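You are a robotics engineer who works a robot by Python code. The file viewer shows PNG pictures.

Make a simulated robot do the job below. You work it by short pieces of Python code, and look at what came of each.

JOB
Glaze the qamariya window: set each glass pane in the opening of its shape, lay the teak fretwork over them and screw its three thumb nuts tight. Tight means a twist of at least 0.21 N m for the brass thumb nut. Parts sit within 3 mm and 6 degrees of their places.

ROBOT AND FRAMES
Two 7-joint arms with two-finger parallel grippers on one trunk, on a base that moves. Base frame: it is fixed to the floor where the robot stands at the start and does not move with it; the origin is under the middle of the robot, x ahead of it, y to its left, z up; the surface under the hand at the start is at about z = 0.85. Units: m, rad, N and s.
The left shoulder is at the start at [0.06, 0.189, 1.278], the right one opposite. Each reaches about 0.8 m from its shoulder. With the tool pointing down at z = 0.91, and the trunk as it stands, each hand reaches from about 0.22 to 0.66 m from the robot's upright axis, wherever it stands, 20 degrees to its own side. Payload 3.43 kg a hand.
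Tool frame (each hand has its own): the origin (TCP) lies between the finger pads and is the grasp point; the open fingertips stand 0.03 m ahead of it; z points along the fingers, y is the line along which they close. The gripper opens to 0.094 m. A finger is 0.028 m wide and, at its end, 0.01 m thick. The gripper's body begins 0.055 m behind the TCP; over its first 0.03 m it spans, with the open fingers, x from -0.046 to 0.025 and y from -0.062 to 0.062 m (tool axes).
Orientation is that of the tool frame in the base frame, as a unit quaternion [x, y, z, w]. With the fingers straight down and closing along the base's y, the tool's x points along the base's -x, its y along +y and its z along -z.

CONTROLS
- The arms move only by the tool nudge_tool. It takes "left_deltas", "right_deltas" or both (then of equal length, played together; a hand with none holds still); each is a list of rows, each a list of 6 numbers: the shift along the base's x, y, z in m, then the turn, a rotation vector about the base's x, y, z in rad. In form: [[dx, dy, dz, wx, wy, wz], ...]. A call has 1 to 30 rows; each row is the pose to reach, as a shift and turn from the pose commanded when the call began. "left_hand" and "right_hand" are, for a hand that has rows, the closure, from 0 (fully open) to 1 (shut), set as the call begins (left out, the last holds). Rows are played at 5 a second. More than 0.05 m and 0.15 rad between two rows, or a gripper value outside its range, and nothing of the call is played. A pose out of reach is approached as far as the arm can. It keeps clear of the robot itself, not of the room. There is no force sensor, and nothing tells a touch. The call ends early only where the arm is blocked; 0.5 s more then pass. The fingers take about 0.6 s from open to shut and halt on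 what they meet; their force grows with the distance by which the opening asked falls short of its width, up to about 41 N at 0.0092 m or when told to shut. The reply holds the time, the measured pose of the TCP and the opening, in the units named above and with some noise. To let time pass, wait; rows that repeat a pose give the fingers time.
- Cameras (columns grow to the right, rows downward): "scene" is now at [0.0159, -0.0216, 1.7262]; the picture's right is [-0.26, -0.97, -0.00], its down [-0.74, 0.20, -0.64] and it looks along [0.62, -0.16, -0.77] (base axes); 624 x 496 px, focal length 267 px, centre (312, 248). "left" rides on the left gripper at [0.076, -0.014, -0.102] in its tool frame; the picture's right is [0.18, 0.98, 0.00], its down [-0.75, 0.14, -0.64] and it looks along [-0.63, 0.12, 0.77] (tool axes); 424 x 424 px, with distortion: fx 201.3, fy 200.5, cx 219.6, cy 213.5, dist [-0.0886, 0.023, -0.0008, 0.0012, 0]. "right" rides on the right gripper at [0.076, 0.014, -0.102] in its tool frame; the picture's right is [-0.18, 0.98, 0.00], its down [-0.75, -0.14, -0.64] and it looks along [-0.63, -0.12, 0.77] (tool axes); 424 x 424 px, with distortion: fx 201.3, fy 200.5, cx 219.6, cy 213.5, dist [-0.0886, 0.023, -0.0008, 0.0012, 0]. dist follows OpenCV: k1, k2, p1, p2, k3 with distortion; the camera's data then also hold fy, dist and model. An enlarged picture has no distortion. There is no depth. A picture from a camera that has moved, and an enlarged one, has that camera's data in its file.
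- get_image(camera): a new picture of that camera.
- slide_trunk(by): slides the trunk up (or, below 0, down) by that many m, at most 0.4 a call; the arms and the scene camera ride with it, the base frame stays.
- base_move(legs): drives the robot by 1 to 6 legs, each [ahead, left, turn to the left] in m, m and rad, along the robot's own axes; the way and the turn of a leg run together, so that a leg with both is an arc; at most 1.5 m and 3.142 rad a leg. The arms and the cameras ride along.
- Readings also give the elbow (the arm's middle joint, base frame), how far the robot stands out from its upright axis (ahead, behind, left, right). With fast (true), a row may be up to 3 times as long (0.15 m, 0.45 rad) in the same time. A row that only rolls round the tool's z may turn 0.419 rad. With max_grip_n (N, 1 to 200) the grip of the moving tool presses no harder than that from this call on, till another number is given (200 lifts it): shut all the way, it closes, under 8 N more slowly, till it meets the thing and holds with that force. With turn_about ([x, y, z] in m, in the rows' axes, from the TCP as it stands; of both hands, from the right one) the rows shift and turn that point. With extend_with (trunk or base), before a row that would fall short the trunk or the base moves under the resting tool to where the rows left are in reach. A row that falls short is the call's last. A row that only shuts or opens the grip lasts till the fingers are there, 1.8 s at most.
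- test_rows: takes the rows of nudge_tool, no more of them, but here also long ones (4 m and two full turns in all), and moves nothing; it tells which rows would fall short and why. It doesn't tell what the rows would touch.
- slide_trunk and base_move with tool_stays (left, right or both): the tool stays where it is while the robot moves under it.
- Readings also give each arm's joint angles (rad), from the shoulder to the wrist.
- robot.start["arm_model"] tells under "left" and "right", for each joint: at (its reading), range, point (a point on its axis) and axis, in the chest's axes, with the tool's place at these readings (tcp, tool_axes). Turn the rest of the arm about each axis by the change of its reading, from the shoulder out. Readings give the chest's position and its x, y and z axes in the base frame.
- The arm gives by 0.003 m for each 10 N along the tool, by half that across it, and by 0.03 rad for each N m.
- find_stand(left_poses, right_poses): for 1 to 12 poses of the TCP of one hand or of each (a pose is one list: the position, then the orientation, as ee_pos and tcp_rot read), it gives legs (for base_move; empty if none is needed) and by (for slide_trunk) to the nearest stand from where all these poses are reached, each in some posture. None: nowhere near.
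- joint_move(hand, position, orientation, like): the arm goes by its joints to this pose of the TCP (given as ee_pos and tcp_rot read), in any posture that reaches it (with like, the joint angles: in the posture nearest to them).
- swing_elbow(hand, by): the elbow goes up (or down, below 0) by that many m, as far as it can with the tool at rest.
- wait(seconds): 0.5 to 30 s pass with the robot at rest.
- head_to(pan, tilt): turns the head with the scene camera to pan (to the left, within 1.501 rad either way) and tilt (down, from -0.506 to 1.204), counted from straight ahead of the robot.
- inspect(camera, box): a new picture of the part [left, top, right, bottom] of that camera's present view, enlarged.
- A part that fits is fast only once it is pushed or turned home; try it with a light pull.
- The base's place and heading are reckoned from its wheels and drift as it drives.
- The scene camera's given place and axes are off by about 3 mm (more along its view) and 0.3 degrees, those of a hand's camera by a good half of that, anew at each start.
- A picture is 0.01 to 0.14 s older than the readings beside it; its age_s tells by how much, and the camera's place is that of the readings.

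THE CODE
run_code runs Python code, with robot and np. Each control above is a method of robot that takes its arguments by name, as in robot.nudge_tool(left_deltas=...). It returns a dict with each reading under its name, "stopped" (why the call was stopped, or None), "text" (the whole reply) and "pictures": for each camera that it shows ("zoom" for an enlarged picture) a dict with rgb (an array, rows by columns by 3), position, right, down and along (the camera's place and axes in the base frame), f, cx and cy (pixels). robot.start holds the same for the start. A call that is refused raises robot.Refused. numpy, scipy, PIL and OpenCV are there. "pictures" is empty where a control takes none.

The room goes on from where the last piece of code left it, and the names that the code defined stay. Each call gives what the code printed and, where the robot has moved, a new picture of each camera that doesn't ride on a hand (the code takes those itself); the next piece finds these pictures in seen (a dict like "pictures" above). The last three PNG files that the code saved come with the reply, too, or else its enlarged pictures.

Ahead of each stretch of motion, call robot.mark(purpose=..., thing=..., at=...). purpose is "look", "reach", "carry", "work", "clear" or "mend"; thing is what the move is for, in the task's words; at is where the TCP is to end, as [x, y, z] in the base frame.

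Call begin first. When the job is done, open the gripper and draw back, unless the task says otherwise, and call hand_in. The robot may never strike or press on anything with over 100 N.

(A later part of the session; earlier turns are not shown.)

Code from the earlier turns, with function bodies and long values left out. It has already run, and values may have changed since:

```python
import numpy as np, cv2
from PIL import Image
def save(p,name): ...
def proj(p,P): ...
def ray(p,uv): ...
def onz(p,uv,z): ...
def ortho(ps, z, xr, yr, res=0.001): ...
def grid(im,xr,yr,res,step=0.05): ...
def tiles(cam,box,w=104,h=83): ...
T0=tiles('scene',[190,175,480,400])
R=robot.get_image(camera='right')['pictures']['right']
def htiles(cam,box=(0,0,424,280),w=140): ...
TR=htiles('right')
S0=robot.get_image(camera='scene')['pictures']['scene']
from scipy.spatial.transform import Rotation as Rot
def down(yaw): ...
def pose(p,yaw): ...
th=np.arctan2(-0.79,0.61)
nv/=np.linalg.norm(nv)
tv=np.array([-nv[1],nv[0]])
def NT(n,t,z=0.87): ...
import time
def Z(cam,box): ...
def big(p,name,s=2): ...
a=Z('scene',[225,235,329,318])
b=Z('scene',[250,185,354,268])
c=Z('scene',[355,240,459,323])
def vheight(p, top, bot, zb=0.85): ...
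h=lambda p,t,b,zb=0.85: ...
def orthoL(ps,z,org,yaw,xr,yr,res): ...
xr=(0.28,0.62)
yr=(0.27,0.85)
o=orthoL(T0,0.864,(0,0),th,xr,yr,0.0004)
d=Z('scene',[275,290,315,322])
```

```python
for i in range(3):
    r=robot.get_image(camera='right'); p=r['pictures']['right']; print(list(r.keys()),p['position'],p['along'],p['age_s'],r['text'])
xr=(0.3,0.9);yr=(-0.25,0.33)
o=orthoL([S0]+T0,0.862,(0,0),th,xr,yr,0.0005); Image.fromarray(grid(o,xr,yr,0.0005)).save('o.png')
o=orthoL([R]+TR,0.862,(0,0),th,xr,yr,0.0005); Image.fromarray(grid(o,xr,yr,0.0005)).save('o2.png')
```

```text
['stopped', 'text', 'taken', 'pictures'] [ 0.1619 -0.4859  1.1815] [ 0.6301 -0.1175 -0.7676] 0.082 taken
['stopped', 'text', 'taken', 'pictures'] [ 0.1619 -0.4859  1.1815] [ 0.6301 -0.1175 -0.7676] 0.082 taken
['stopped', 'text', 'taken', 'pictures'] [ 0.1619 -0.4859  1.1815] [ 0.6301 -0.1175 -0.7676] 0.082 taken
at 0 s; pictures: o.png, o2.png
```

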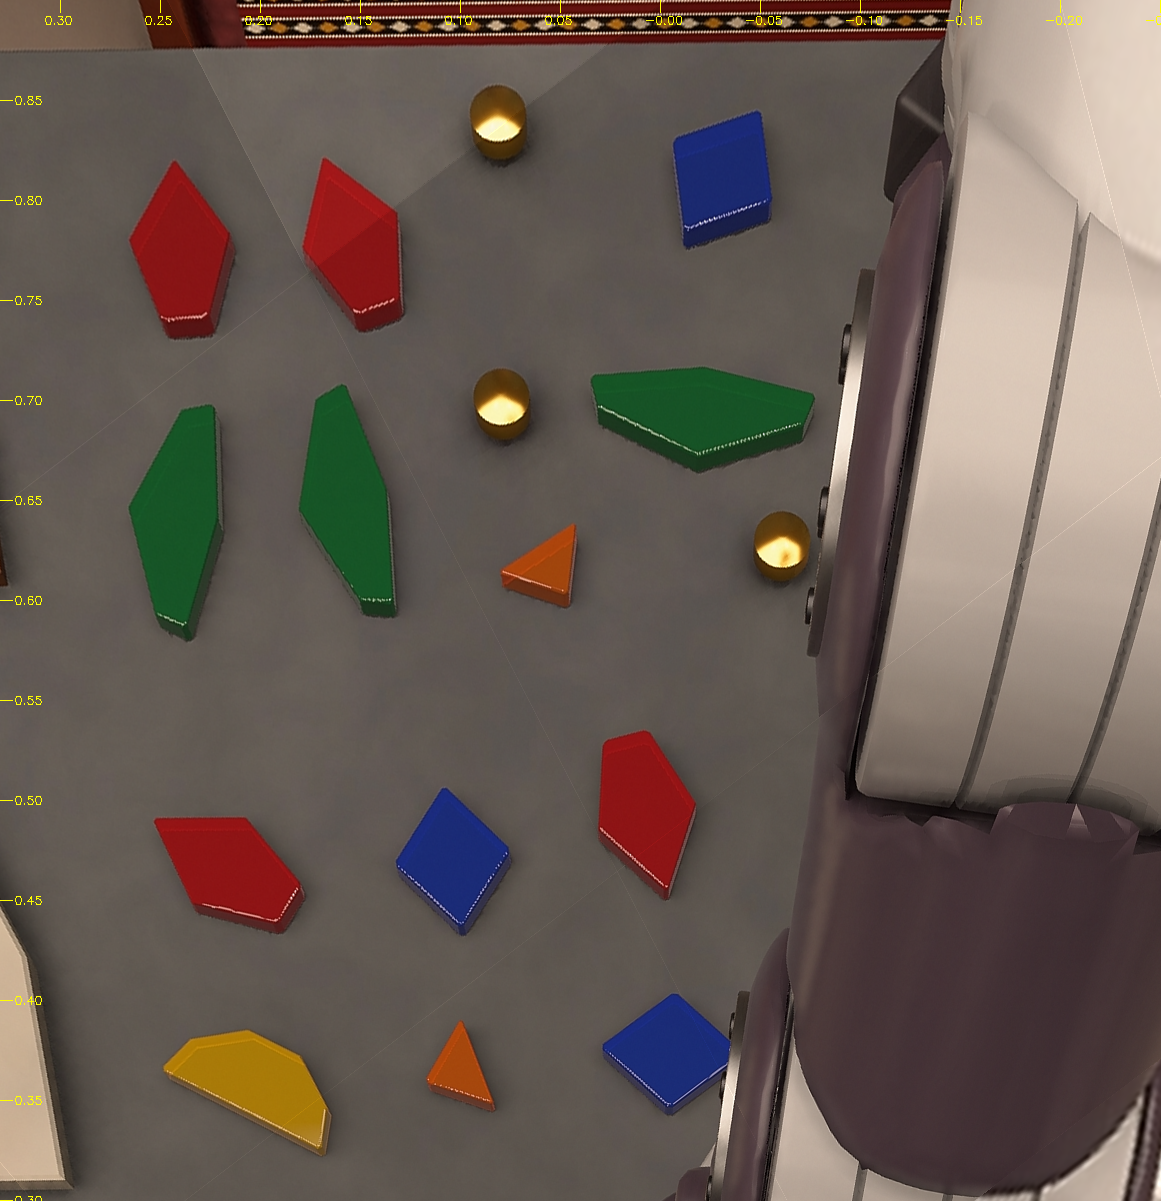

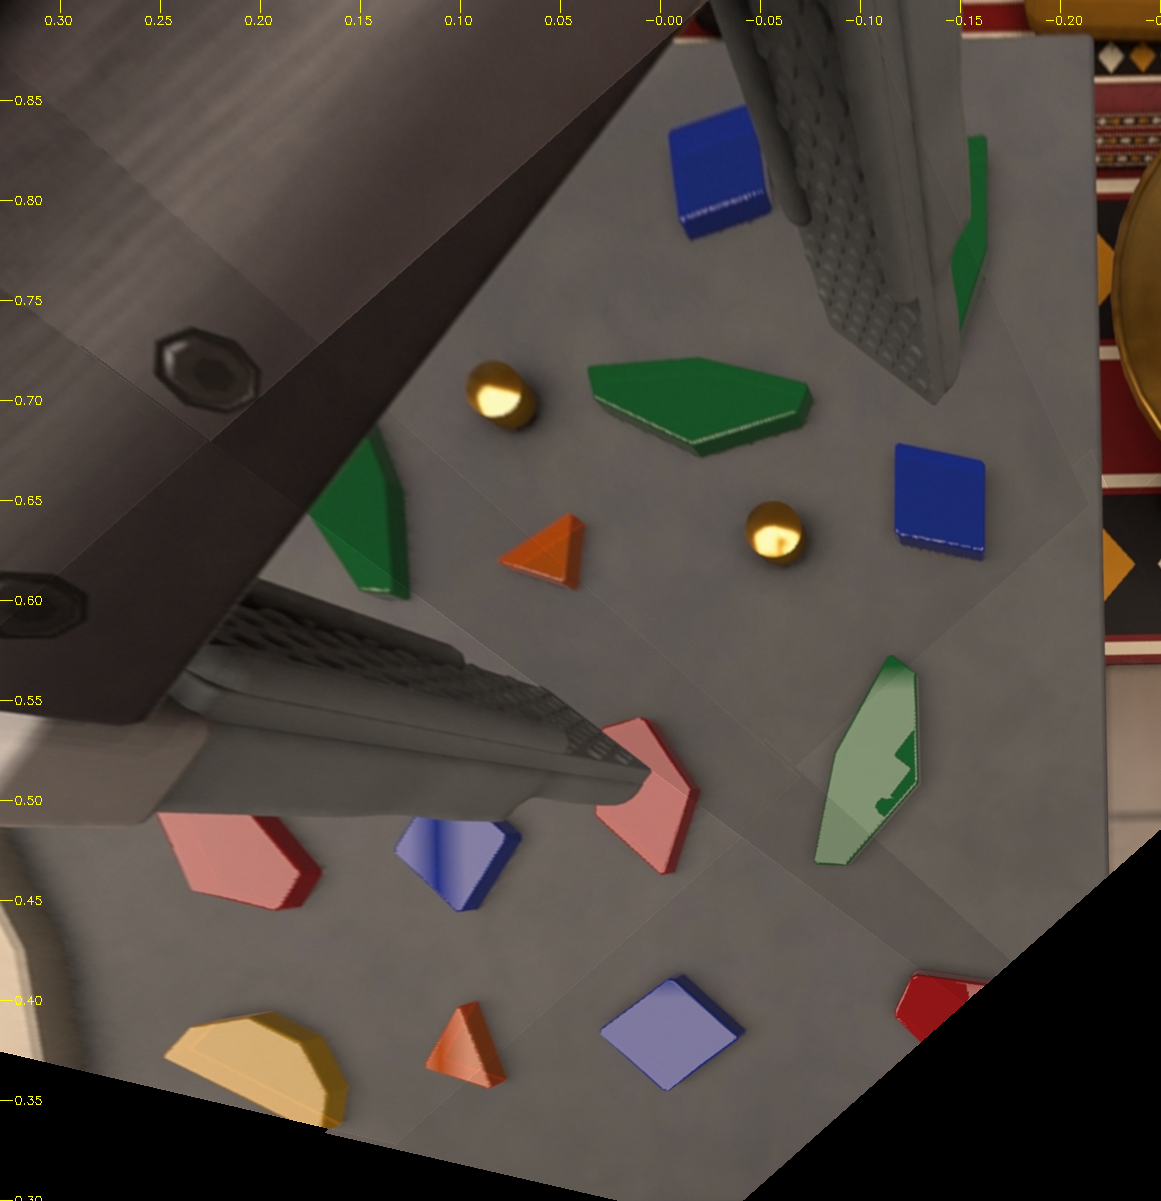

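```python
from scipy.optimize import least_squares
nv=np.array([np.cos(th),np.sin(th)]); tv=np.array([-nv[1],nv[0]])
def R2(a): return np.array([[np.cos(a),-np.sin(a)],[np.sin(a),np.cos(a)]])
def pol(r,deg): return np.array([r*np.cos(np.radians(deg)),r*np.sin(np.radians(deg))])
def inset(P,d):
    P=np.asarray(P); n=len(P); d=np.broadcast_to(d,(n,)); out=[]
    E=np.roll(P,-1,0)-P; N=np.stack([-E[:,1],E[:,0]],1)/np.linalg.norm(E,axis=1)[:,None]  # inward for CCW
    for i in range(n):
        A=np.array([N[i-1],N[i]]); b_=np.array([N[i-1]@P[i]+d[i-1],N[i]@P[i]+d[i]]); out.append(np.linalg.solve(A,b_))
    return np.array(out)
def faces(r1,r2,r3,r4,r5):
    # local X toward arch apex, Y left; CCW polygons; index 1..5 from right to left
    F={}
    F['Y']=np.array([pol(r1,a) for a in (-90,-54,-18,18,54,90)])
    for i,a in enumerate((-72,-36,0,36,72)):
        F['K%d'%(i+1)]=np.array([pol(r1,a-18),pol(r2,a-18),pol(r3,a),pol(r2,a+18),pol(r1,a+18)])
        F['G%d'%(i+1)]=np.array([pol(r3,a),pol(r4,a-18),pol(r5,a-18),pol(r5,a),pol(r5,a+18),pol(r4,a+18)])
    for i,a in enumerate((-54,-18,18,54)):
        F['B%d'%(i+1)]=np.array([pol(r2,a),pol(r3,a-18),pol(r4,a),pol(r3,a+18)])
    F['T1']=np.array([pol(r2,-90),pol(r4,-90),pol(r3,-72)])
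    F['T2']=np.array([pol(r4,90),pol(r2,90),pol(r3,72)])
    return F
obs={'Y':[(857,682),(838,628),(778,582),(697,583),(636,630),(617,686)],
'K3':[(768,547),(799,443),(735,336),(665,444),(704,550)],
'K1':[(889,681),(1003,679),(1084,582),(962,553),(868,622)],
'K5':[(603,624),(515,559),(393,591),(472,687),(587,685)],
'G3':[(737,288),(864,240),(879,194),(735,171),(581,197),(598,244)],
'G1':[(1126,568),(1213,676),(1262,675),(1236,532),(1168,396),(1128,426)],
'G5':[(348,580),(338,440),(303,409),(232,542),(210,690),(262,689)],
'B1':[(972,523),(1091,552),(1098,432),(975,401)],
'B2':[(828,420),(940,376),(872,271),(755,318)],
'B3':[(646,422),(713,318),(594,273),(527,379)],
'T1':[(1042,679),(1176,677),(1110,595)],'T2':[(297,689),(433,687),(366,604)]}
def px2w(q): q=np.array(q,float); return np.outer(0.62-q[:,1]*0.0004,nv)+np.outer(0.85-q[:,0]*0.0004,tv)
def res(x):
    F=faces(*x[3:8]); return np.concatenate([(inset(F[k],x[8])@R2(x[2]).T+x[:2]-px2w(v)).ravel() for k,v in obs.items()])
x0=np.r_[0.34*nv+0.555*tv,th,0.055,0.11,0.157,0.188,0.217,0.006]
s=least_squares(res,x0); print(s.x,np.abs(s.fun).max(),s.fun.std(), s.x[:2]@nv,s.x[:2]@tv,np.degrees(s.x[2]-th))
FR=s.x[:3].copy(); RR=s.x[3:8].copy(); d_top=s.x[8]
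print('rhombus?',(RR[1]+RR[3])/2,RR[2]*np.cos(np.radians(18)))
F=faces(*RR)
for d_ in (0.008,0.0085,0.009):
    print(d_); 
    for k in ('K3','G3','Y','T1'): print(k,np.round(inset(F[k],d_)*1000,1).tolist())
```

```text
[ 0.64713982  0.06969978 -0.90037509  0.05616802  0.10886967  0.15641562
  0.18759739  0.21726793  0.006134  ] 0.002232469855143443 0.0006931255302694478 0.3403397277215949 0.5548124704821037 0.7387140231851012
rhombus? 0.14823352710028204 0.14876009729233983
0.008
K3 [[61.4, -11.5], [102.4, -24.9], [141.5, 0.0], [102.4, 24.9], [61.4, 11.5]]
G3 [[165.0, 0.0], [184.5, -51.5], [200.2, -56.6], [209.2, -0.0], [200.2, 56.6], [184.5, 51.5]]
Y [[8.0, -45.2], [28.1, -38.6], [45.4, -14.8], [45.4, 14.8], [28.1, 38.6], [8.0, 45.2]]
T1 [[8.0, -125.8], [8.0, -170.9], [35.7, -148.7]]
0.0085
K3 [[61.9, -11.2], [102.4, -24.3], [140.6, 0.0], [102.4, 24.3], [61.9, 11.2]]
G3 [[165.5, 0.0], [184.9, -51.1], [199.8, -56.0], [208.7, -0.0], [199.8, 56.0], [184.9, 51.1]]
Y [[8.5, -44.5], [27.8, -38.2], [44.9, -14.6], [44.9, 14.6], [27.8, 38.2], [8.5, 44.5]]
T1 [[8.5, -126.9], [8.5, -169.9], [34.9, -148.7]]
0.009
K3 [[62.4, -10.8], [102.3, -23.8], [139.7, 0.0], [102.3, 23.8], [62.4, 10.8]]
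G3 [[166.0, 0.0], [185.3, -50.7], [199.4, -55.3], [208.2, -0.0], [199.4, 55.3], [185.3, 50.7]]
Y [[9.0, -43.8], [27.5, -37.8], [44.4, -14.4], [44.4, 14.4], [27.5, 37.8], [9.0, 43.8]]
T1 [[9.0, -128.0], [9.0, -168.8], [34.1, -148.7]]
at 0 s; pictures: none, as the robot has not moved
```

```python
def W(n,t): return n*nv+t*tv
def nt(p): p=np.asarray(p); return np.array([p[:2]@nv,p[:2]@tv])
LOG=[]
def rd(r,show=True):
    global last
    last=r; LOG.append({k:v for k,v in r.items() if k not in('pictures',)})
    if show:
        q=Rot.from_quat(r['right_tcp_rot'])*Rot.from_quat([0,1,0,0]).inv()
        e=q.as_euler('zyx'); 
        print('t %.1f'%r['clock'],'pos',np.round(r['right_ee_pos'],4),'yaw(tab) %.2f'%np.degrees(e[0]-th),'z-axis',np.round(Rot.from_quat(r['right_tcp_rot']).apply([0,0,1])[:2],4),'w',r['right_width'],'j',r['right_joint angles'],'stopped',r['stopped'])
    return r
robot.mark(purpose='reach',thing='yellow glass pane',at=[0.385,-0.16,0.886])
r=rd(robot.base_move(legs=[[0.255,0.219,0.0]]))
print(r['text'])
```

```text
t 2.6 pos [ 0.4872 -0.2907  1.0798] yaw(tab) 51.64 z-axis [-0.002  0.002] w 0.0942 j [1.049, 0.374, 0.457, 1.815, -0.002, 0.497, -1.049] stopped None
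clock: 2.6
left_ee_pos: [0.671, 0.3691, 1.1686]
left_tcp_rot: [0.006, 1.0, 0.001, -0.002]
left_width: 0.094
left_joint angles: [-0.07, 0.3, 0.176, 1.944, -0.002, 0.723, 0.072]
left_elbow: [0.4671, 0.3859, 1.5543]
right_ee_pos: [0.4872, -0.2907, 1.0798]
right_tcp_rot: [0.006, 1.0, 0.001, -0.001]
right_width: 0.0942
right_joint angles: [1.049, 0.374, 0.457, 1.815, -0.002, 0.497, -1.049]
right_elbow: [0.406, -0.1525, 1.5068]
trunk travel left (down, up): [-0.85, 0.14]
robot x, y, heading: [0.251, 0.2126, -0.018]
stands out: [0.462, 0.255, 0.258, 0.561]
chest position: [0.2548, 0.2115, 1.2776]
chest axes: [[0.9999, -0.0119, -0.0018], [0.0119, 0.9999, 0.0003], [0.0018, -0.0004, 1.0]]
head pan, tilt: [-0.262, 0.878]
at 3 s; pictures: scene
```

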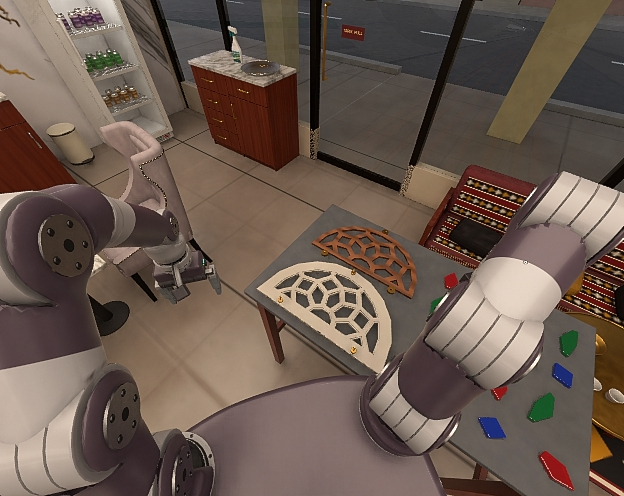

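```python
S1=robot.get_image(camera='scene')['pictures']['scene']; print({k:v for k,v in S1.items() if k!='rgb'})
T1=tiles('scene',[240,220,620,496])
xr=(0.26,0.9);yr=(-0.25,0.85)
o=orthoL([S1]+T1,0.862,(0,0),th,xr,yr,0.0007); Image.fromarray(grid(o,xr,yr,0.0007)).save('o.png')
R1=robot.get_image(camera='right')['pictures']['right']; print({k:v for k,v in R1.items() if k!='rgb'})
TR1=htiles('right')
xr=(0.26,0.8);yr=(-0.1,0.6)
o=orthoL([R1]+TR1,0.862,(0,0),th,xr,yr,0.0005); Image.fromarray(grid(o,xr,yr,0.0005)).save('o2.png')
f1=Z('right',[80,130,220,270]); f2=Z('right',[250,120,390,260]); big(np.hstack([f1['rgb'],f2['rgb']]),'z1.png',1.6)
```

```text
{'position': array([0.2698, 0.1903, 1.7261]), 'right': array([-2.705e-01, -9.627e-01,  1.000e-04]), 'down': array([-0.742 ,  0.2084, -0.6372]), 'along': array([ 0.6134, -0.1725, -0.7707]), 'f': 266.7, 'cx': 312.0, 'cy': 248.0, 'age_s': 0.092}
{'position': array([ 0.4094, -0.277 ,  1.1829]), 'right': array([0.1951, 0.9807, 0.0011]), 'down': array([ 0.7545, -0.1508,  0.6388]), 'along': array([ 0.6267, -0.1237, -0.7694]), 'f': 201.3, 'cx': 219.6, 'cy': 213.5, 'fy': 200.5, 'dist': array([-0.0886,  0.023 , -0.0008,  0.0012,  0.    ]), 'model': 'radial', 'age_s': 0.098}
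at 3 s; pictures: o.png, o2.png, z1.png
```

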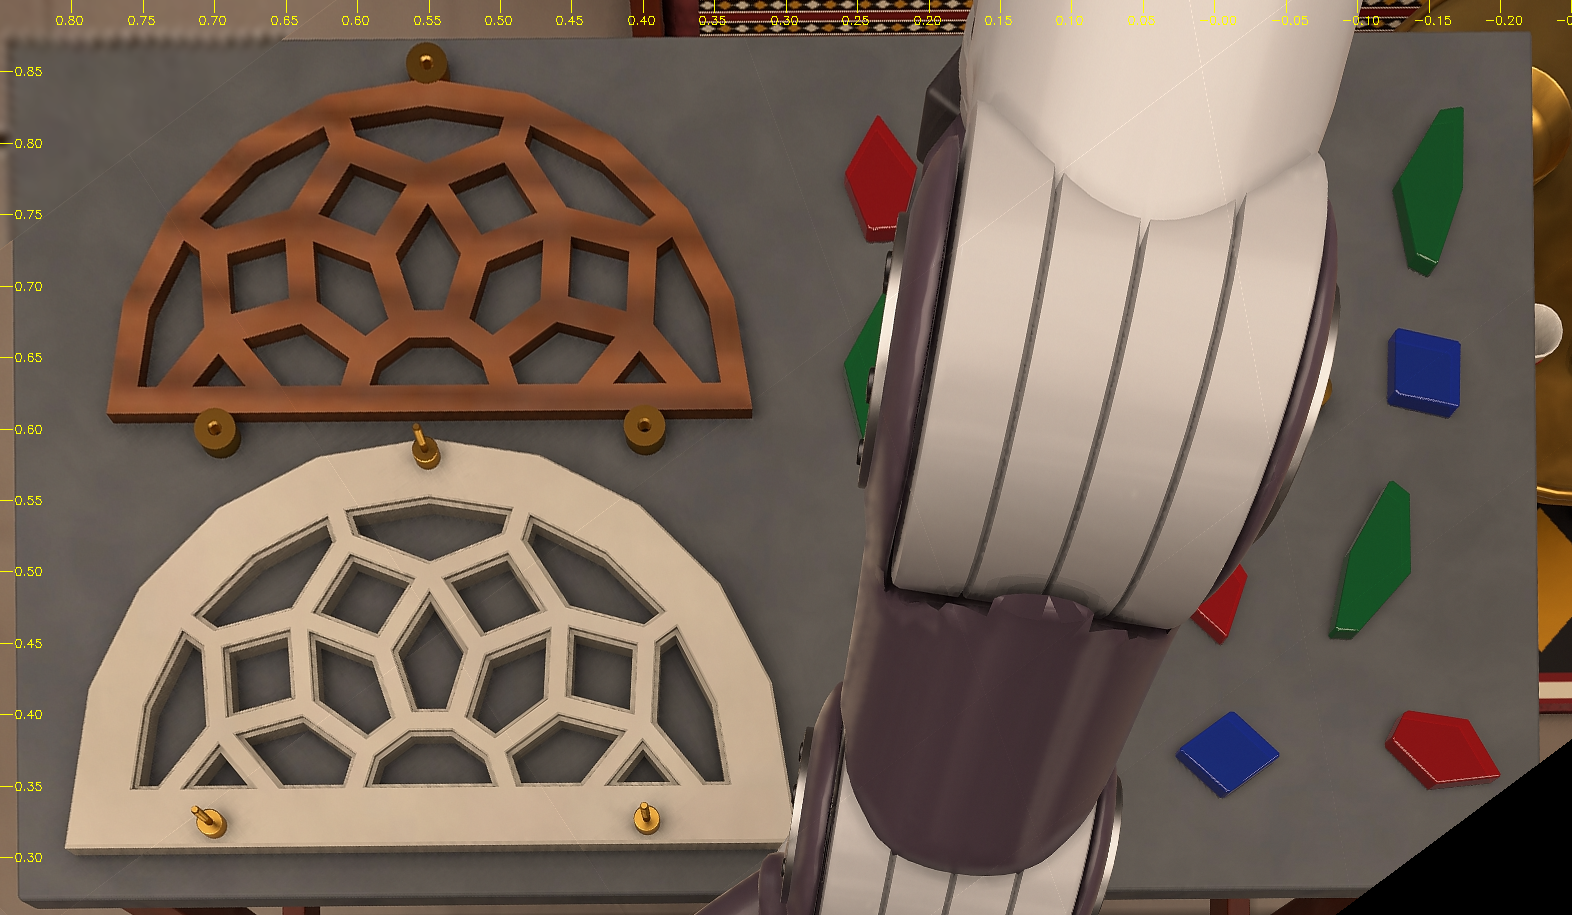

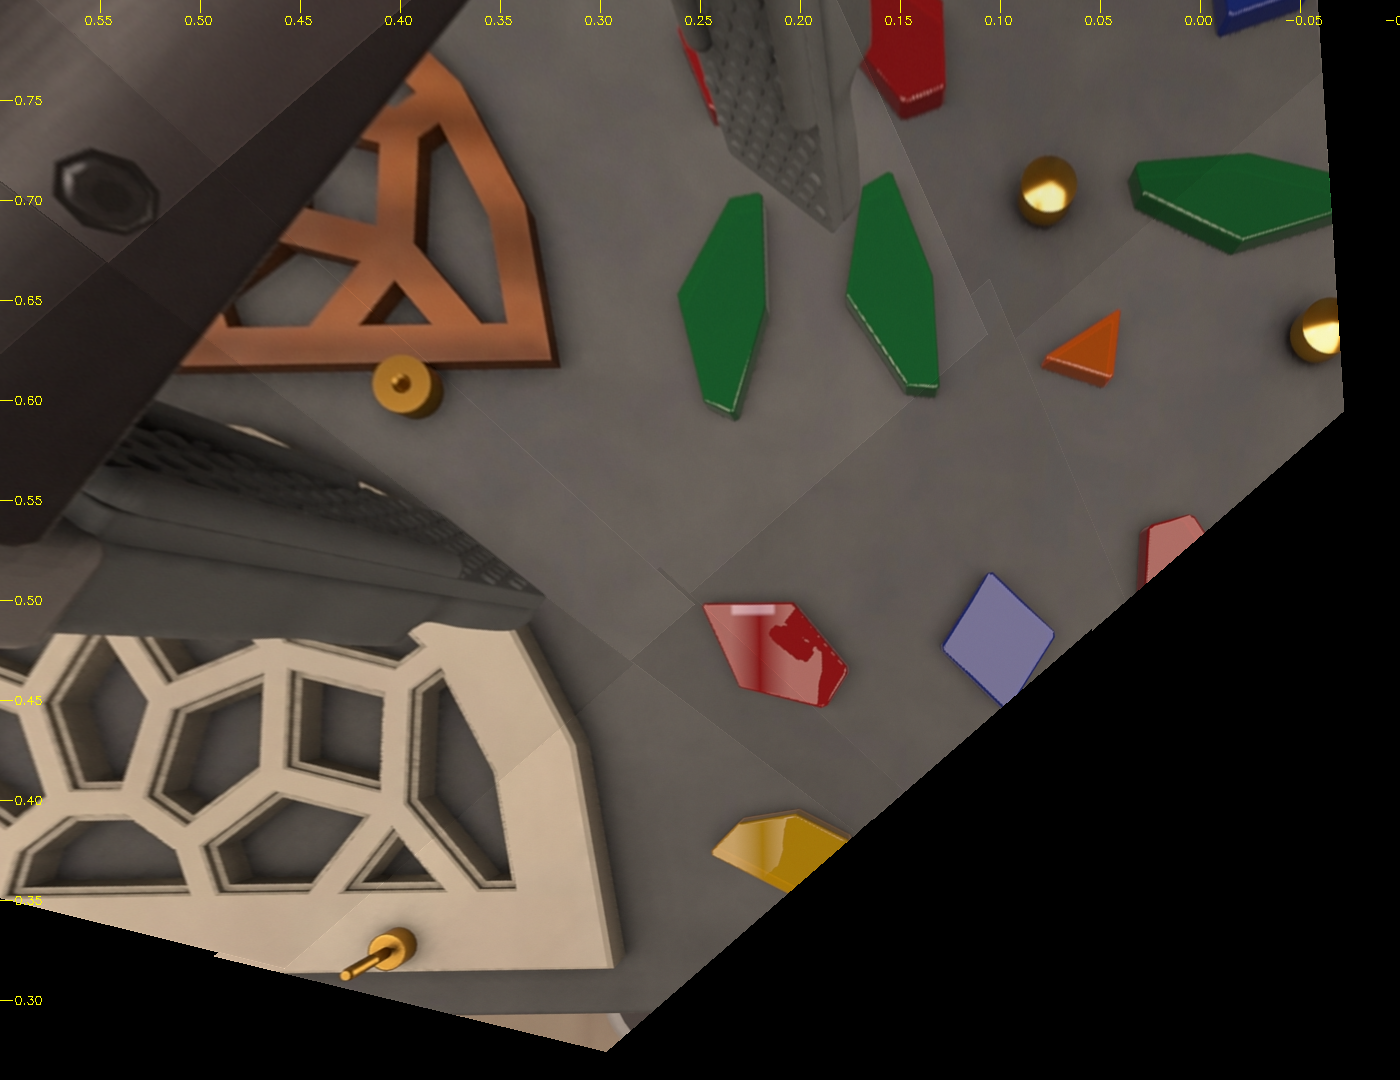

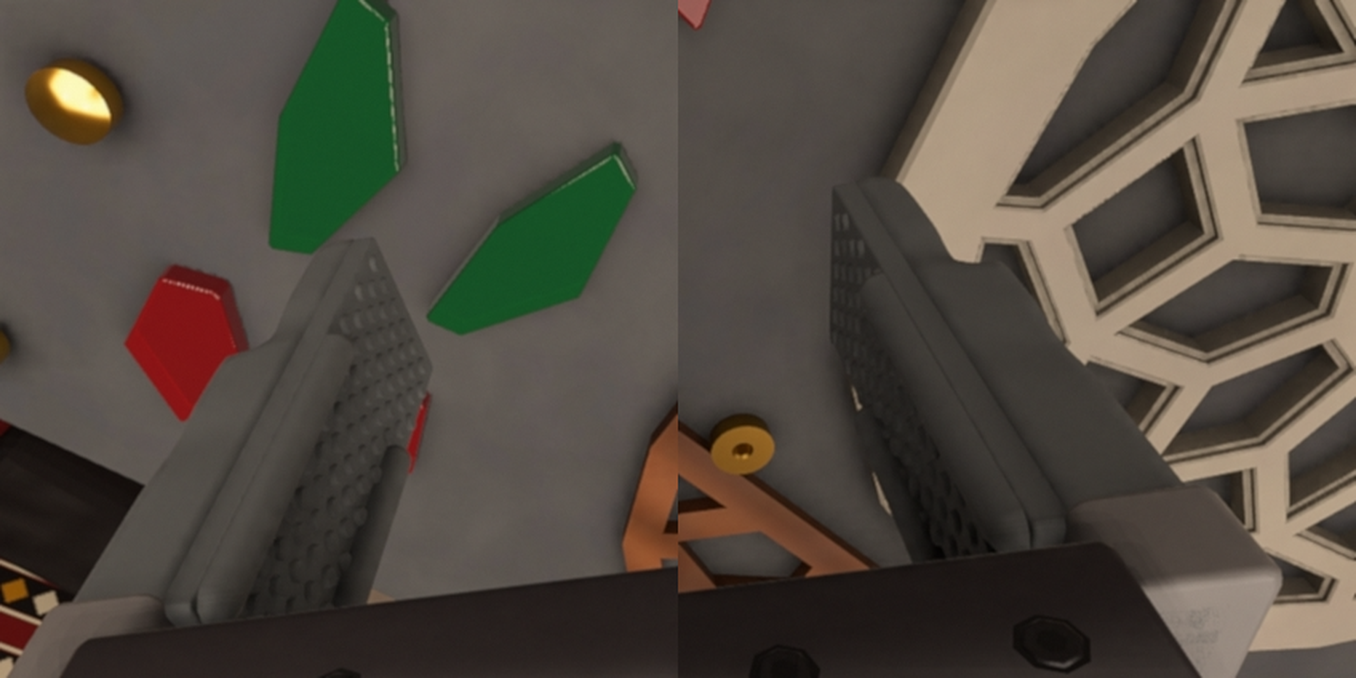

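```python
def camR(p): 
    M=np.array([p['right'],p['down'],p['along']]).T; u,_,v=np.linalg.svd(M); return u@v
for p,rr in ((R,robot.start),(R1,last)):
    Rt=Rot.from_quat(rr['right_tcp_rot']).as_matrix()
    print(Rt.T@(p['position']-np.array(rr['right_ee_pos'])), np.round(Rt.T@camR(p),4).T.tolist())
a_,b_=np.radians(10.5),np.radians(39.85)
def mkRc(a_,b_):
    rt=np.array([-np.sin(a_),np.cos(a_),0]); al=np.array([-np.cos(a_)*np.sin(b_),-np.sin(a_)*np.sin(b_),np.cos(b_)]); return np.array([rt,np.cross(al,rt),al]).T
RC=mkRc(a_,b_); PC=np.array([0.076,0.014,-0.102]); print(RC.T)
def intool(p):
    q=dict(p); q['position']=PC; q['right'],q['down'],q['along']=RC.T; return q
f1=Z('right',[125,165,195,235]); f2=Z('right',[262,142,332,212]); big(np.hstack([f1['rgb'],f2['rgb']]),'z1.png',2)
```

```text
[ 0.07640142  0.01480142 -0.100618  ] [[-0.1852, 0.9827, 0.0001], [-0.7528, -0.1418, -0.6428], [-0.6316, -0.1191, 0.7661]]
[ 0.07816604  0.01297022 -0.10291736] [[-0.1833, 0.9831, 0.0004], [-0.7549, -0.1405, -0.6406], [-0.6297, -0.1178, 0.7679]]
[[-0.18223553  0.98325491  0.        ]
 [-0.75486901 -0.1399067  -0.64077991]
 [-0.63004999 -0.11677286  0.76772463]]
at 3 s; pictures: z1.png
```

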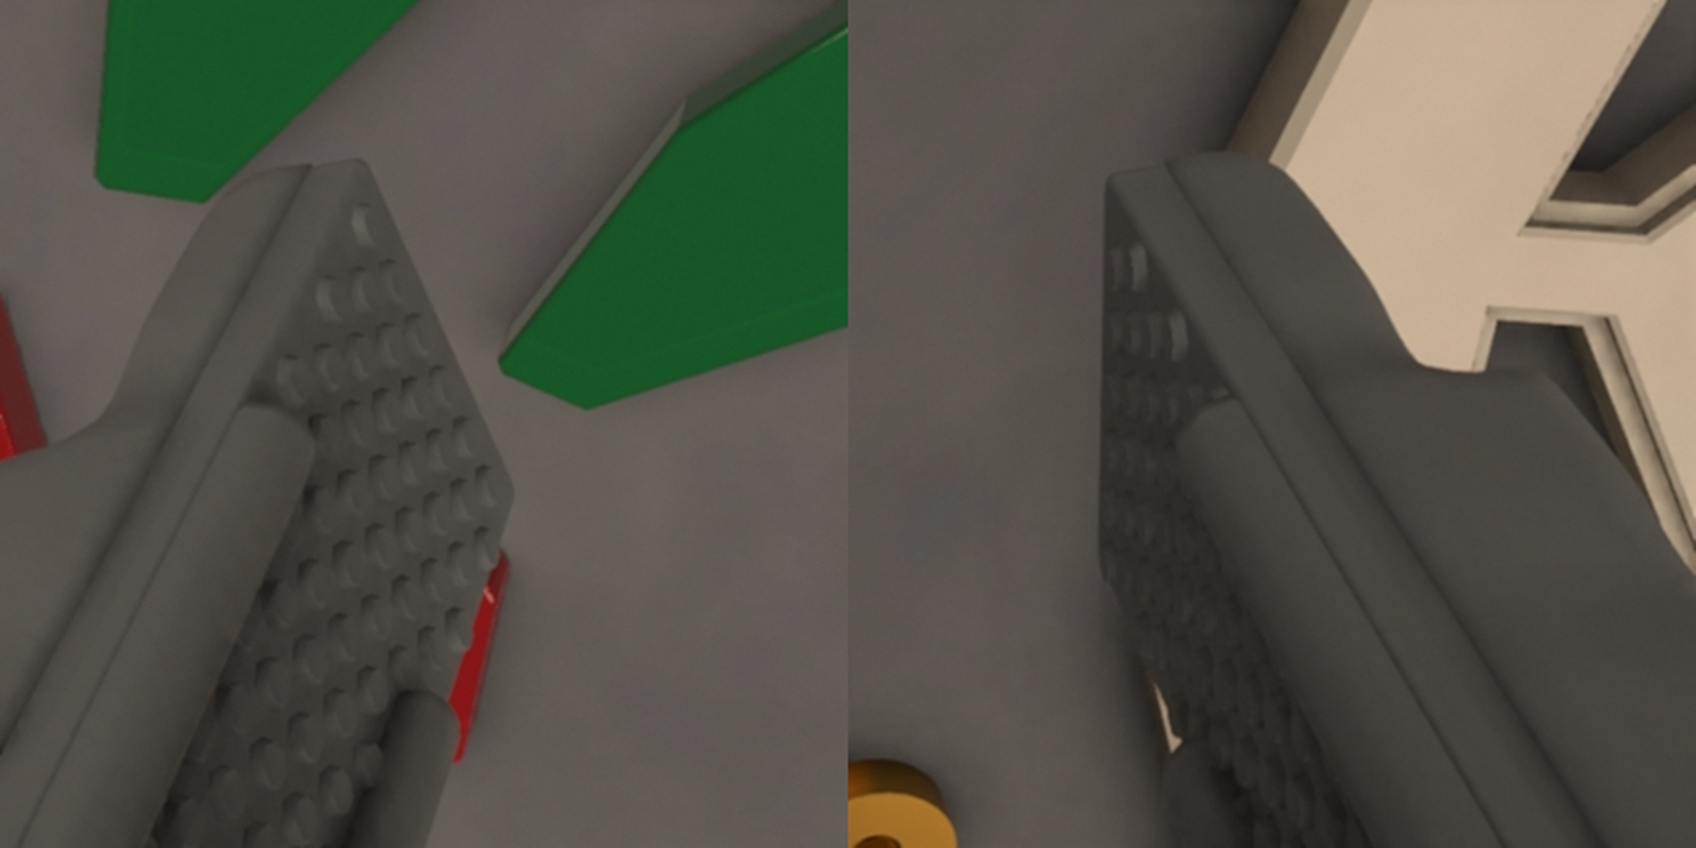

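```python
u2=lambda q,s=2:(np.array(q,float)+.5)/s-.5
def pair(pl,ul,pr,ur,w):
    dl=ray(intool(pl),ul); dr=ray(intool(pr),ur)
    A=np.stack([dr,-dl],1); s_,*_=np.linalg.lstsq(A,np.array([0,w,0]),rcond=None)
    return PC+dl*s_[1],PC+dr*s_[0]
print(pair(f1,u2((363,158)),f2,u2((1106-848,174)),0.0942))
print(pair(f1,u2((516,492)),f2,u2((1099-848,562)),0.0942))
```

```text
(array([ 0.01213314, -0.04714413,  0.02855207]), array([0.01248209, 0.04705427, 0.02872203]))
(array([-0.01492451, -0.04701946,  0.02880498]), array([-0.01496876,  0.04718051,  0.02877421]))
at 3 s; pictures: none, as the robot has not moved
```

```python
DOWN=Rot.from_quat([0,1,0,0])
DPC=np.array([0.0013,0.0,0.001]); DRC=np.zeros(3)   # camera mount correction, tool axes
def toolpose(p):
    p=p.get('raw',p); Rt=camR(p)@RC.T; return np.array(p['position'])-Rt@PC, Rt
def fix(p):
    raw=p.get('raw',p); pos,Rt=toolpose(raw); q=dict(raw); q['raw']=raw
    q['position']=pos+Rt@(PC+DPC); M=Rt@Rot.from_rotvec(DRC).as_matrix()@RC; q['right'],q['down'],q['along']=M.T; return q
def yawof(Rt): return np.arctan2(-Rt[1,0],-Rt[0,0])
pos,Rt=toolpose(R1); cmd=dict(p=pos.copy(),yaw=yawof(Rt)); print(cmd,last['right_ee_pos'])
def densify(wps,rad=0.03):
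    wps=[np.array(w,float) for w in wps]; pts=[wps[0]]
    for i in range(1,len(wps)-1):
        a,b,c=wps[i-1],wps[i],wps[i+1]; la=np.linalg.norm((b-a)[:3])+1e-9; lc=np.linalg.norm((c-b)[:3])+1e-9
        p0=b+(a-b)*min(0.5,rad/la); p2=b+(c-b)*min(0.5,rad/lc)
        pts+=list(np.linspace(pts[-1],p0,20)[1:])
        for u in np.linspace(0,1,20)[1:]: pts.append((1-u)**2*p0+2*u*(1-u)*b+u*u*p2)
    pts+=list(np.linspace(pts[-1],wps[-1],20)[1:]); return np.array(pts)
def timeparam(pts,v=0.046,w=0.142,acc=0.45,vend=0.0):
    d=np.diff(pts,axis=0); ds=np.maximum(np.linalg.norm(d[:,:3],axis=1)/v,np.abs(d[:,3])/w)+1e-9
    S=np.r_[0,np.cumsum(ds)]; Ltot=S[-1]
    n=1
    while True:
        k=np.arange(n); sp=np.minimum(1,np.minimum(acc*(k+0.7),acc*(n-k-0.45)))
        if sp.sum()>=Ltot: break
        n+=1
    s_=np.cumsum(sp)/sp.sum()*Ltot
    return np.stack([np.interp(s_,S,pts[:,j]) for j in range(4)],1)
def play(P,hand=None,grip=None,show=True,left=None,**kw):
    r=None
    for i in range(0,len(P),30):
        Q=P[i:i+30]; rows=[[*(q[:3]-cmd['p']),0,0,q[3]-cmd['yaw']] for q in Q]
        a=dict(right_deltas=[[float(x) for x in r_] for r_ in rows],**kw)
        if hand is not None: a['right_hand']=float(hand)
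        if grip is not None: a['max_grip_n']=grip
        if left is not None: a['left_deltas']=left
        r=rd(robot.nudge_tool(**a),show)
        cmd['p']=Q[-1][:3].copy(); cmd['yaw']=Q[-1][3]
        if r['stopped'] or 'short' in r['text']: print('!!!',r['text']); raise RuntimeError('stopped')
    return r
def here(): return np.r_[cmd['p'],cmd['yaw']]
def go(*wps,hand=None,grip=None,rad=0.03,v=0.046,w=0.142,hold=0,**kw):
    P=timeparam(densify([here()]+list(wps),rad),v,w)
    if hold: P=np.vstack([P]+[P[-1:]]*hold)
    return play(P,hand,grip,**kw)
def clos(w): return float(np.clip(1-w/0.094,0,1))
def shot(box=(60,20,400,270),w=110):
    ps=[]
    nx=int(np.ceil((box[2]-box[0]-w)/(w-14)))+1; ny=int(np.ceil((box[3]-box[1]-w)/(w-14)))+1
    for l in np.linspace(box[0],box[2]-w,nx):
        for t in np.linspace(box[1],box[3]-w,ny):
            ps.append(fix(Z('right',[l,t,int(l)+w,int(t)+w])))
    full=fix(robot.get_image(camera='right')['pictures']['right'])
    pos,Rt=toolpose(full)
    return dict(tiles=ps,full=full,pos=pos,Rt=Rt,yaw=yawof(Rt),cmd=here(),width=last['right_width'],ee=np.array(last['right_ee_pos']))
tgt=np.r_[W(0.370,0.197),0.94,th+np.radians(64)]
robot.mark(purpose='reach',thing='yellow glass pane',at=[float(tgt[0]),float(tgt[1]),0.886])
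go(tgt,hand=clos(0.062))
sh=shot(); print(sh['pos']-cmd['p'],np.degrees(sh['yaw']-cmd['yaw']),sh['Rt'][:,2])
big(sh['full'],'z1.png',2)
```

```text
{'p': array([ 0.48497236, -0.29182658,  1.08069926]), 'yaw': np.float64(-0.01307134963607728)} [0.4872, -0.2907, 1.0798]
t 5.2 pos [ 0.3808 -0.1716  0.9414] yaw(tab) 63.80 z-axis [-0.0046  0.0056] w 0.062 j [1.21, 0.44, 0.935, 1.984, 0.009, -0.215, -1.429] stopped None
[-0.00147782  0.00103455  0.00138561] -0.33497496054505177 [-0.0028439   0.00354052 -0.99998969]
at 5 s; pictures: scene, z1.png
```

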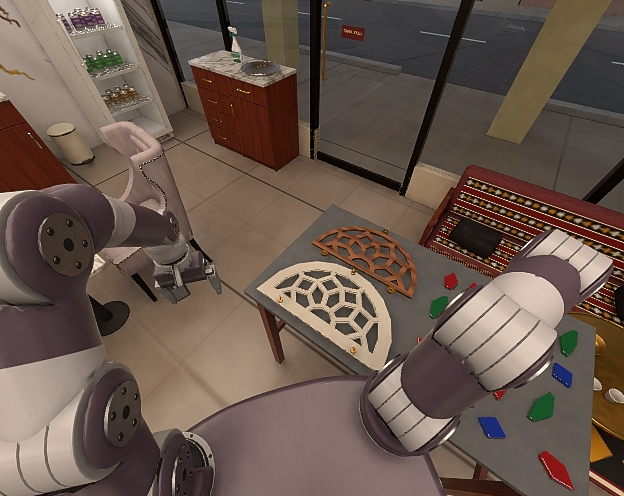

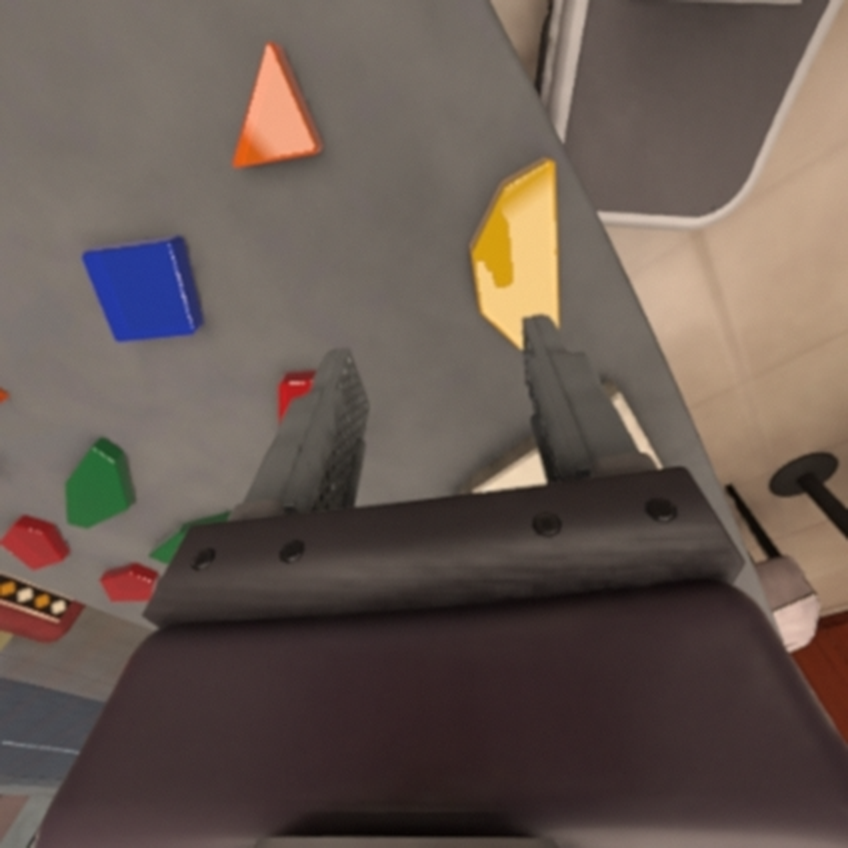

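```python
print({k:v for k,v in sh['full'].items() if k not in('rgb','raw')})
xr=(0.26,0.6);yr=(-0.05,0.4)
o=orthoL([sh['full']]+sh['tiles'],0.862,(0,0),th,xr,yr,0.0004); Image.fromarray(grid(o,xr,yr,0.0004)).save('o2.png')
```

```text
{'position': array([ 0.30232253, -0.17325205,  1.04260273]), 'right': array([-0.01462682,  0.99988661,  0.00358175]), 'down': array([0.76946171, 0.00896838, 0.63862998]), 'along': array([ 0.63852544,  0.01209715, -0.76950563]), 'f': 201.3, 'cx': 219.6, 'cy': 213.5, 'fy': 200.5, 'dist': array([-0.0886,  0.023 , -0.0008,  0.0012,  0.    ]), 'model': 'radial', 'age_s': 0.094}
at 5 s; pictures: o2.png
```

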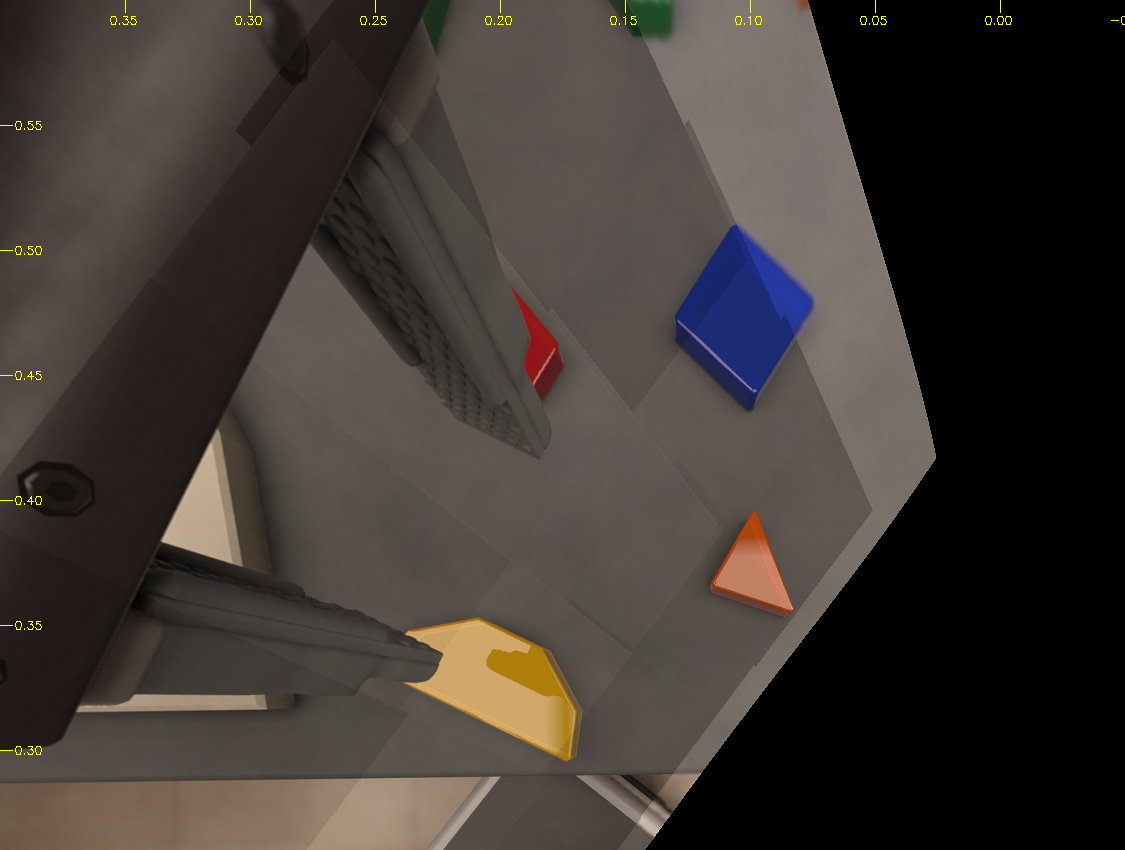

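```python
from scipy.spatial import ConvexHull
from scipy.ndimage import map_coordinates, gaussian_filter1d
TH=0.012; ZT=0.85; d_pane=0.0083
def centroid(P):
    x,y=P.T; x1,y1=np.roll(x,-1),np.roll(y,-1); c=x*y1-x1*y; return np.array([((x+x1)*c).sum(),((y+y1)*c).sum()])/(3*c.sum())
ANG={'Y':0,'T1':0,'T2':0}
for i,a in enumerate((-72,-36,0,36,72)): ANG['K%d'%(i+1)]=a; ANG['G%d'%(i+1)]=a
for i,a in enumerate((-54,-18,18,54)): ANG['B%d'%(i+1)]=a
def models():
    global F,CEN,PM
    F=faces(*RR); CEN={k:centroid(inset(v,d_pane)) for k,v in F.items()}
    PM={k[0]:(inset(F[k],d_pane)-CEN[k])@R2(np.radians(ANG[k])) for k in ('Y','K3','G3','B2','T1')}
models()
CH={'Y':np.array([.5,.5,-1.]),'T':np.array([1.,-.3,-.7]),'K':np.array([1.,-.7,-.3]),'G':np.array([-.8,1.,-.2]),'B':np.array([-.6,-.4,1.])}
def chroma(p,kind):
    key='ch'+kind
    if key not in p:
        im=cv2.GaussianBlur(p['rgb'].astype(np.float32),(0,0),0.7); p[key]=(im@CH[kind].astype(np.float32))/(im.mean(2)*0.5+50)
    return p[key]
def fingermask(sh,P,margin=0.0015):
    # True where the line of sight to P is blocked by fingers / body
    o=(sh['full']['position']-sh['pos'])@sh['Rt']; Q=(P-sh['pos'])@sh['Rt']; w=sh['width']/2; m=np.zeros(len(P),bool)
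    boxes=[((-0.05,-0.07,-0.12),(0.027,0.07,-0.053))]
    for s_ in (-1,1):
        for z0,z1,tk,xw in ((0.005,0.03,0.011,0.014),(-0.055,0.005,0.022,0.016)):
            ys=sorted([s_*w,s_*(w+tk)]); boxes.append(((-xw,ys[0],z0),(xw,ys[1],z1)))
    d=Q-o
    for lo,hi in boxes:
        lo=np.array(lo)-margin;hi=np.array(hi)+margin
        with np.errstate(divide='ignore',invalid='ignore'): t0=(lo-o)/d;t1=(hi-o)/d
        tn=np.minimum(t0,t1).max(1);tf=np.maximum(t0,t1).min(1); m|=(tn<tf)&(tn<1.0)&(tf>0)
    return m
def pick_tile(tiles_,P,margin):
    best=np.full(len(P),-1);sc=np.full(len(P),float(margin))
    for i,p in enumerate(tiles_):
        uv,d=proj(p,P);h_,w=p['rgb'].shape[:2]
        e=np.minimum(np.minimum(uv[:,0],w-1-uv[:,0]),np.minimum(uv[:,1],h_-1-uv[:,1])); e[d<=0]=-1
        m=e>sc;best[m]=i;sc[m]=e[m]
    return best
def prism(poly,x,th_=None):
    # x: cx,cy,yaw,ztop,[tiltx,tilty]
    th_=TH if th_ is None else th_
    V=np.r_[np.c_[poly,np.zeros(len(poly))],np.c_[poly,np.full(len(poly),-th_)]]
    Rm=Rot.from_euler('z',x[2]).as_matrix()
    if len(x)>4: Rm=Rot.from_rotvec([x[4],x[5],0]).as_matrix()@Rm
    return V@Rm.T+np.array([x[0],x[1],x[3]])
def edge_search(tiles_,A,B,u,feat,rng_m,sign=1,inside=None):
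    # A,B edge ends (n,3), u fraction. returns tile, found px, normal px, strength, px/m
    P=A+(B-A)*u[:,None]; ti=pick_tile(tiles_,P,6); out=[]
    for i in np.unique(ti[ti>=0]):
        p=tiles_[i]; idx=np.where(ti==i)[0]; uv,d=proj(p,P[idx]); uv2,_=proj(p,P[idx]+(B-A)[idx]*1e-3)
        tg=uv2-uv;tg/=np.linalg.norm(tg,axis=1)[:,None]; nn=np.stack([tg[:,1],-tg[:,0]],1)
        ci,_=proj(p,inside if inside.ndim==1 else inside[idx]); nn*=np.sign(((uv-ci)*nn).sum(1))[:,None]
        im=feat(p)
        for j,k in enumerate(idx):
            sc=p['f']/d[j]; Lp=max(3,rng_m*sc); s_=np.arange(-Lp-2,Lp+2.01,0.5)
            prof=0
            for o_ in (-2,0,2):
                q=uv[j]+s_[:,None]*nn[j]+o_*tg[j]; prof=prof+map_coordinates(im,[q[:,1],q[:,0]],order=1,mode='nearest')/3
            g=-gaussian_filter1d(prof,1.6,order=1)*2*sign
            gg=g[4:-4]*(1-0.3*(s_[4:-4]/Lp)**2); m=np.argmax(gg)+4
            den=g[m-1]-2*g[m]+g[m+1]; dl=0.5*(g[m-1]-g[m+1])/den if den<0 else 0
            out.append((k,i,uv[j]+(s_[m]+np.clip(dl,-1,1)*0.5)*nn[j],nn[j],g[m],sc))
    return out
def silh(sh,kind,poly,x,rng,th_=None,step=0.0015,mask=True):
    V=prism(poly,x,th_); und=dict(sh['tiles'][0]); uv,_=proj(und,V); hv=ConvexHull(uv).vertices
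    ia=[];ib=[];u=[]
    for a,b in zip(hv,np.roll(hv,-1)):
        L_=np.linalg.norm(V[a]-V[b]); 
        if abs(a-b)==len(poly): continue
        for s_ in np.arange(0.0025,L_-0.0024,step): ia.append(a);ib.append(b);u.append(s_/L_)
    ia,ib,u=map(np.array,(ia,ib,u)); P=V[ia]+(V[ib]-V[ia])*u[:,None]
    if mask: k=~fingermask(sh,P); ia,ib,u=ia[k],ib[k],u[k]
    o=edge_search(sh['tiles'],V[ia],V[ib],u,lambda p:chroma(p,kind),rng,inside=V.mean(0))
    o=[e for e in o if e[4]>0.025]
    k=np.array([e[0] for e in o],int)
    return dict(ia=ia[k],ib=ib[k],u=u[k],ti=np.array([e[1] for e in o]),q=np.array([e[2] for e in o]),n=np.array([e[3] for e in o]),sc=np.array([e[5] for e in o]),g=np.array([e[4] for e in o]),tot=len(u))
def edge_res(tiles_,V,E):
    P=V[E['ia']]+(V[E['ib']]-V[E['ia']])*E['u'][:,None]; p0=tiles_[0]
    d=P-p0['position']; z=d@p0['along']; xy=np.stack([d@p0['right']/z,d@p0['down']/z],1)
    f=np.array([t['f'] for t in tiles_])[E['ti']]; c=np.array([[t['cx'],t['cy']] for t in tiles_])[E['ti']]
    return ((xy*f[:,None]+c-E['q'])*E['n']).sum(1)/E['sc']*1000
def fitpane(sh,kind,x0,free=(0,1,2),rngs=(0.008,0.005,0.0025,0.0012),mask=True,quiet=False):
    x=np.array(x0,float); free=list(free); poly=PM[kind]
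    for rng in rngs:
        E=silh(sh,kind,poly,x,rng,mask=mask)
        def f(y):
            z=x.copy(); z[free]=y; return edge_res(sh['tiles'],prism(poly,z),E)
        s=least_squares(f,x[free],loss='soft_l1' if rng>0.003 else 'cauchy',f_scale=max(0.2,rng*100),x_scale=np.array([1,1,30,1,30,30])[free]*1e-3); x[free]=s.x
    r_=s.fun
    if not quiet: print('fit',kind,'nt',np.round(nt(x)*1000,1),'ang %.2f'%np.degrees(x[2]-th),'z %.4f'%x[3],np.round(x[4:],3),'n',len(r_),'/',E['tot'],'med|r| %.2f mean %.2f inl %.2f'%(np.median(abs(r_)),np.median(r_),np.mean(abs(r_)<0.5)))
    return x,E,r_
def view(sh,center,half=0.07,N=800):
    # virtual camera aimed at center
    p0=sh['tiles'][0]; al=np.array(center)-p0['position']; D=np.linalg.norm(al); al/=D
    rt=p0['right']-al*(al@p0['right']); rt/=np.linalg.norm(rt); v=dict(position=p0['position'],right=rt,down=np.cross(al,rt),along=al,f=N/2/half*D,cx=N/2,cy=N/2)
    U=np.stack(np.meshgrid(np.arange(N),np.arange(N)),-1); P=p0['position']+ray(v,U); out=np.zeros((N,N,3),np.uint8)
    for p in [sh['full']]+sh['tiles']:
        uv,d=proj(p,P); h_,w=p['rgb'].shape[:2]; m=(uv[...,0]>=1)&(uv[...,0]<w-2)&(uv[...,1]>=1)&(uv[...,1]<h_-2)&(d>0)
        if m.any(): out[m]=cv2.remap(p['rgb'],uv[...,0].astype(np.float32),uv[...,1].astype(np.float32),cv2.INTER_LINEAR)[m]
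    v['rgb']=out; return v
def drawpoly(v,V,col=(0,255,255),closed=True):
    uv,_=proj(v,V); cv2.polylines(v['rgb'],[np.round(uv*16).astype(np.int32)],closed,col,1,cv2.LINE_AA,4)
def drawprism(v,V,col=(0,255,255)):
    n=len(V)//2; drawpoly(v,V[:n],col); drawpoly(v,V[n:],(255,0,255))
x0=np.r_[W(0.327,0.203),th+np.radians(-26),0.862]
x,E,r_=fitpane(sh,'Y',x0); v=view(sh,[x[0],x[1],x[3]]); drawprism(v,prism(PM['Y'],x)); save(v,'z1.png')
xb,E,r_=fitpane(sh,'B',np.r_[W(0.476,0.102),th+np.radians(95),0.862]); v=view(sh,[xb[0],xb[1],xb[3]],0.05); drawprism(v,prism(PM['B'],xb)); save(v,'z2.png')
xt,E,r_=fitpane(sh,'T',np.r_[W(0.372,0.098),th+np.radians(107),0.862]); v=view(sh,[xt[0],xt[1],xt[3]],0.04); drawprism(v,prism(PM['T'],xt)); save(v,'z3.png')
```

```text
fit Y nt [329.3 207.5] ang -25.48 z 0.8620 [] n 102 / 102 med|r| 0.07 mean 0.05 inl 0.67
fit B nt [477.1 101.8] ang 96.90 z 0.8620 [] n 76 / 110 med|r| 0.06 mean -0.02 inl 1.00
fit T nt [373.8  98.7] ang 111.16 z 0.8620 [] n 66 / 66 med|r| 0.05 mean 0.05 inl 0.70
at 5 s; pictures: z1.png, z2.png, z3.png
```

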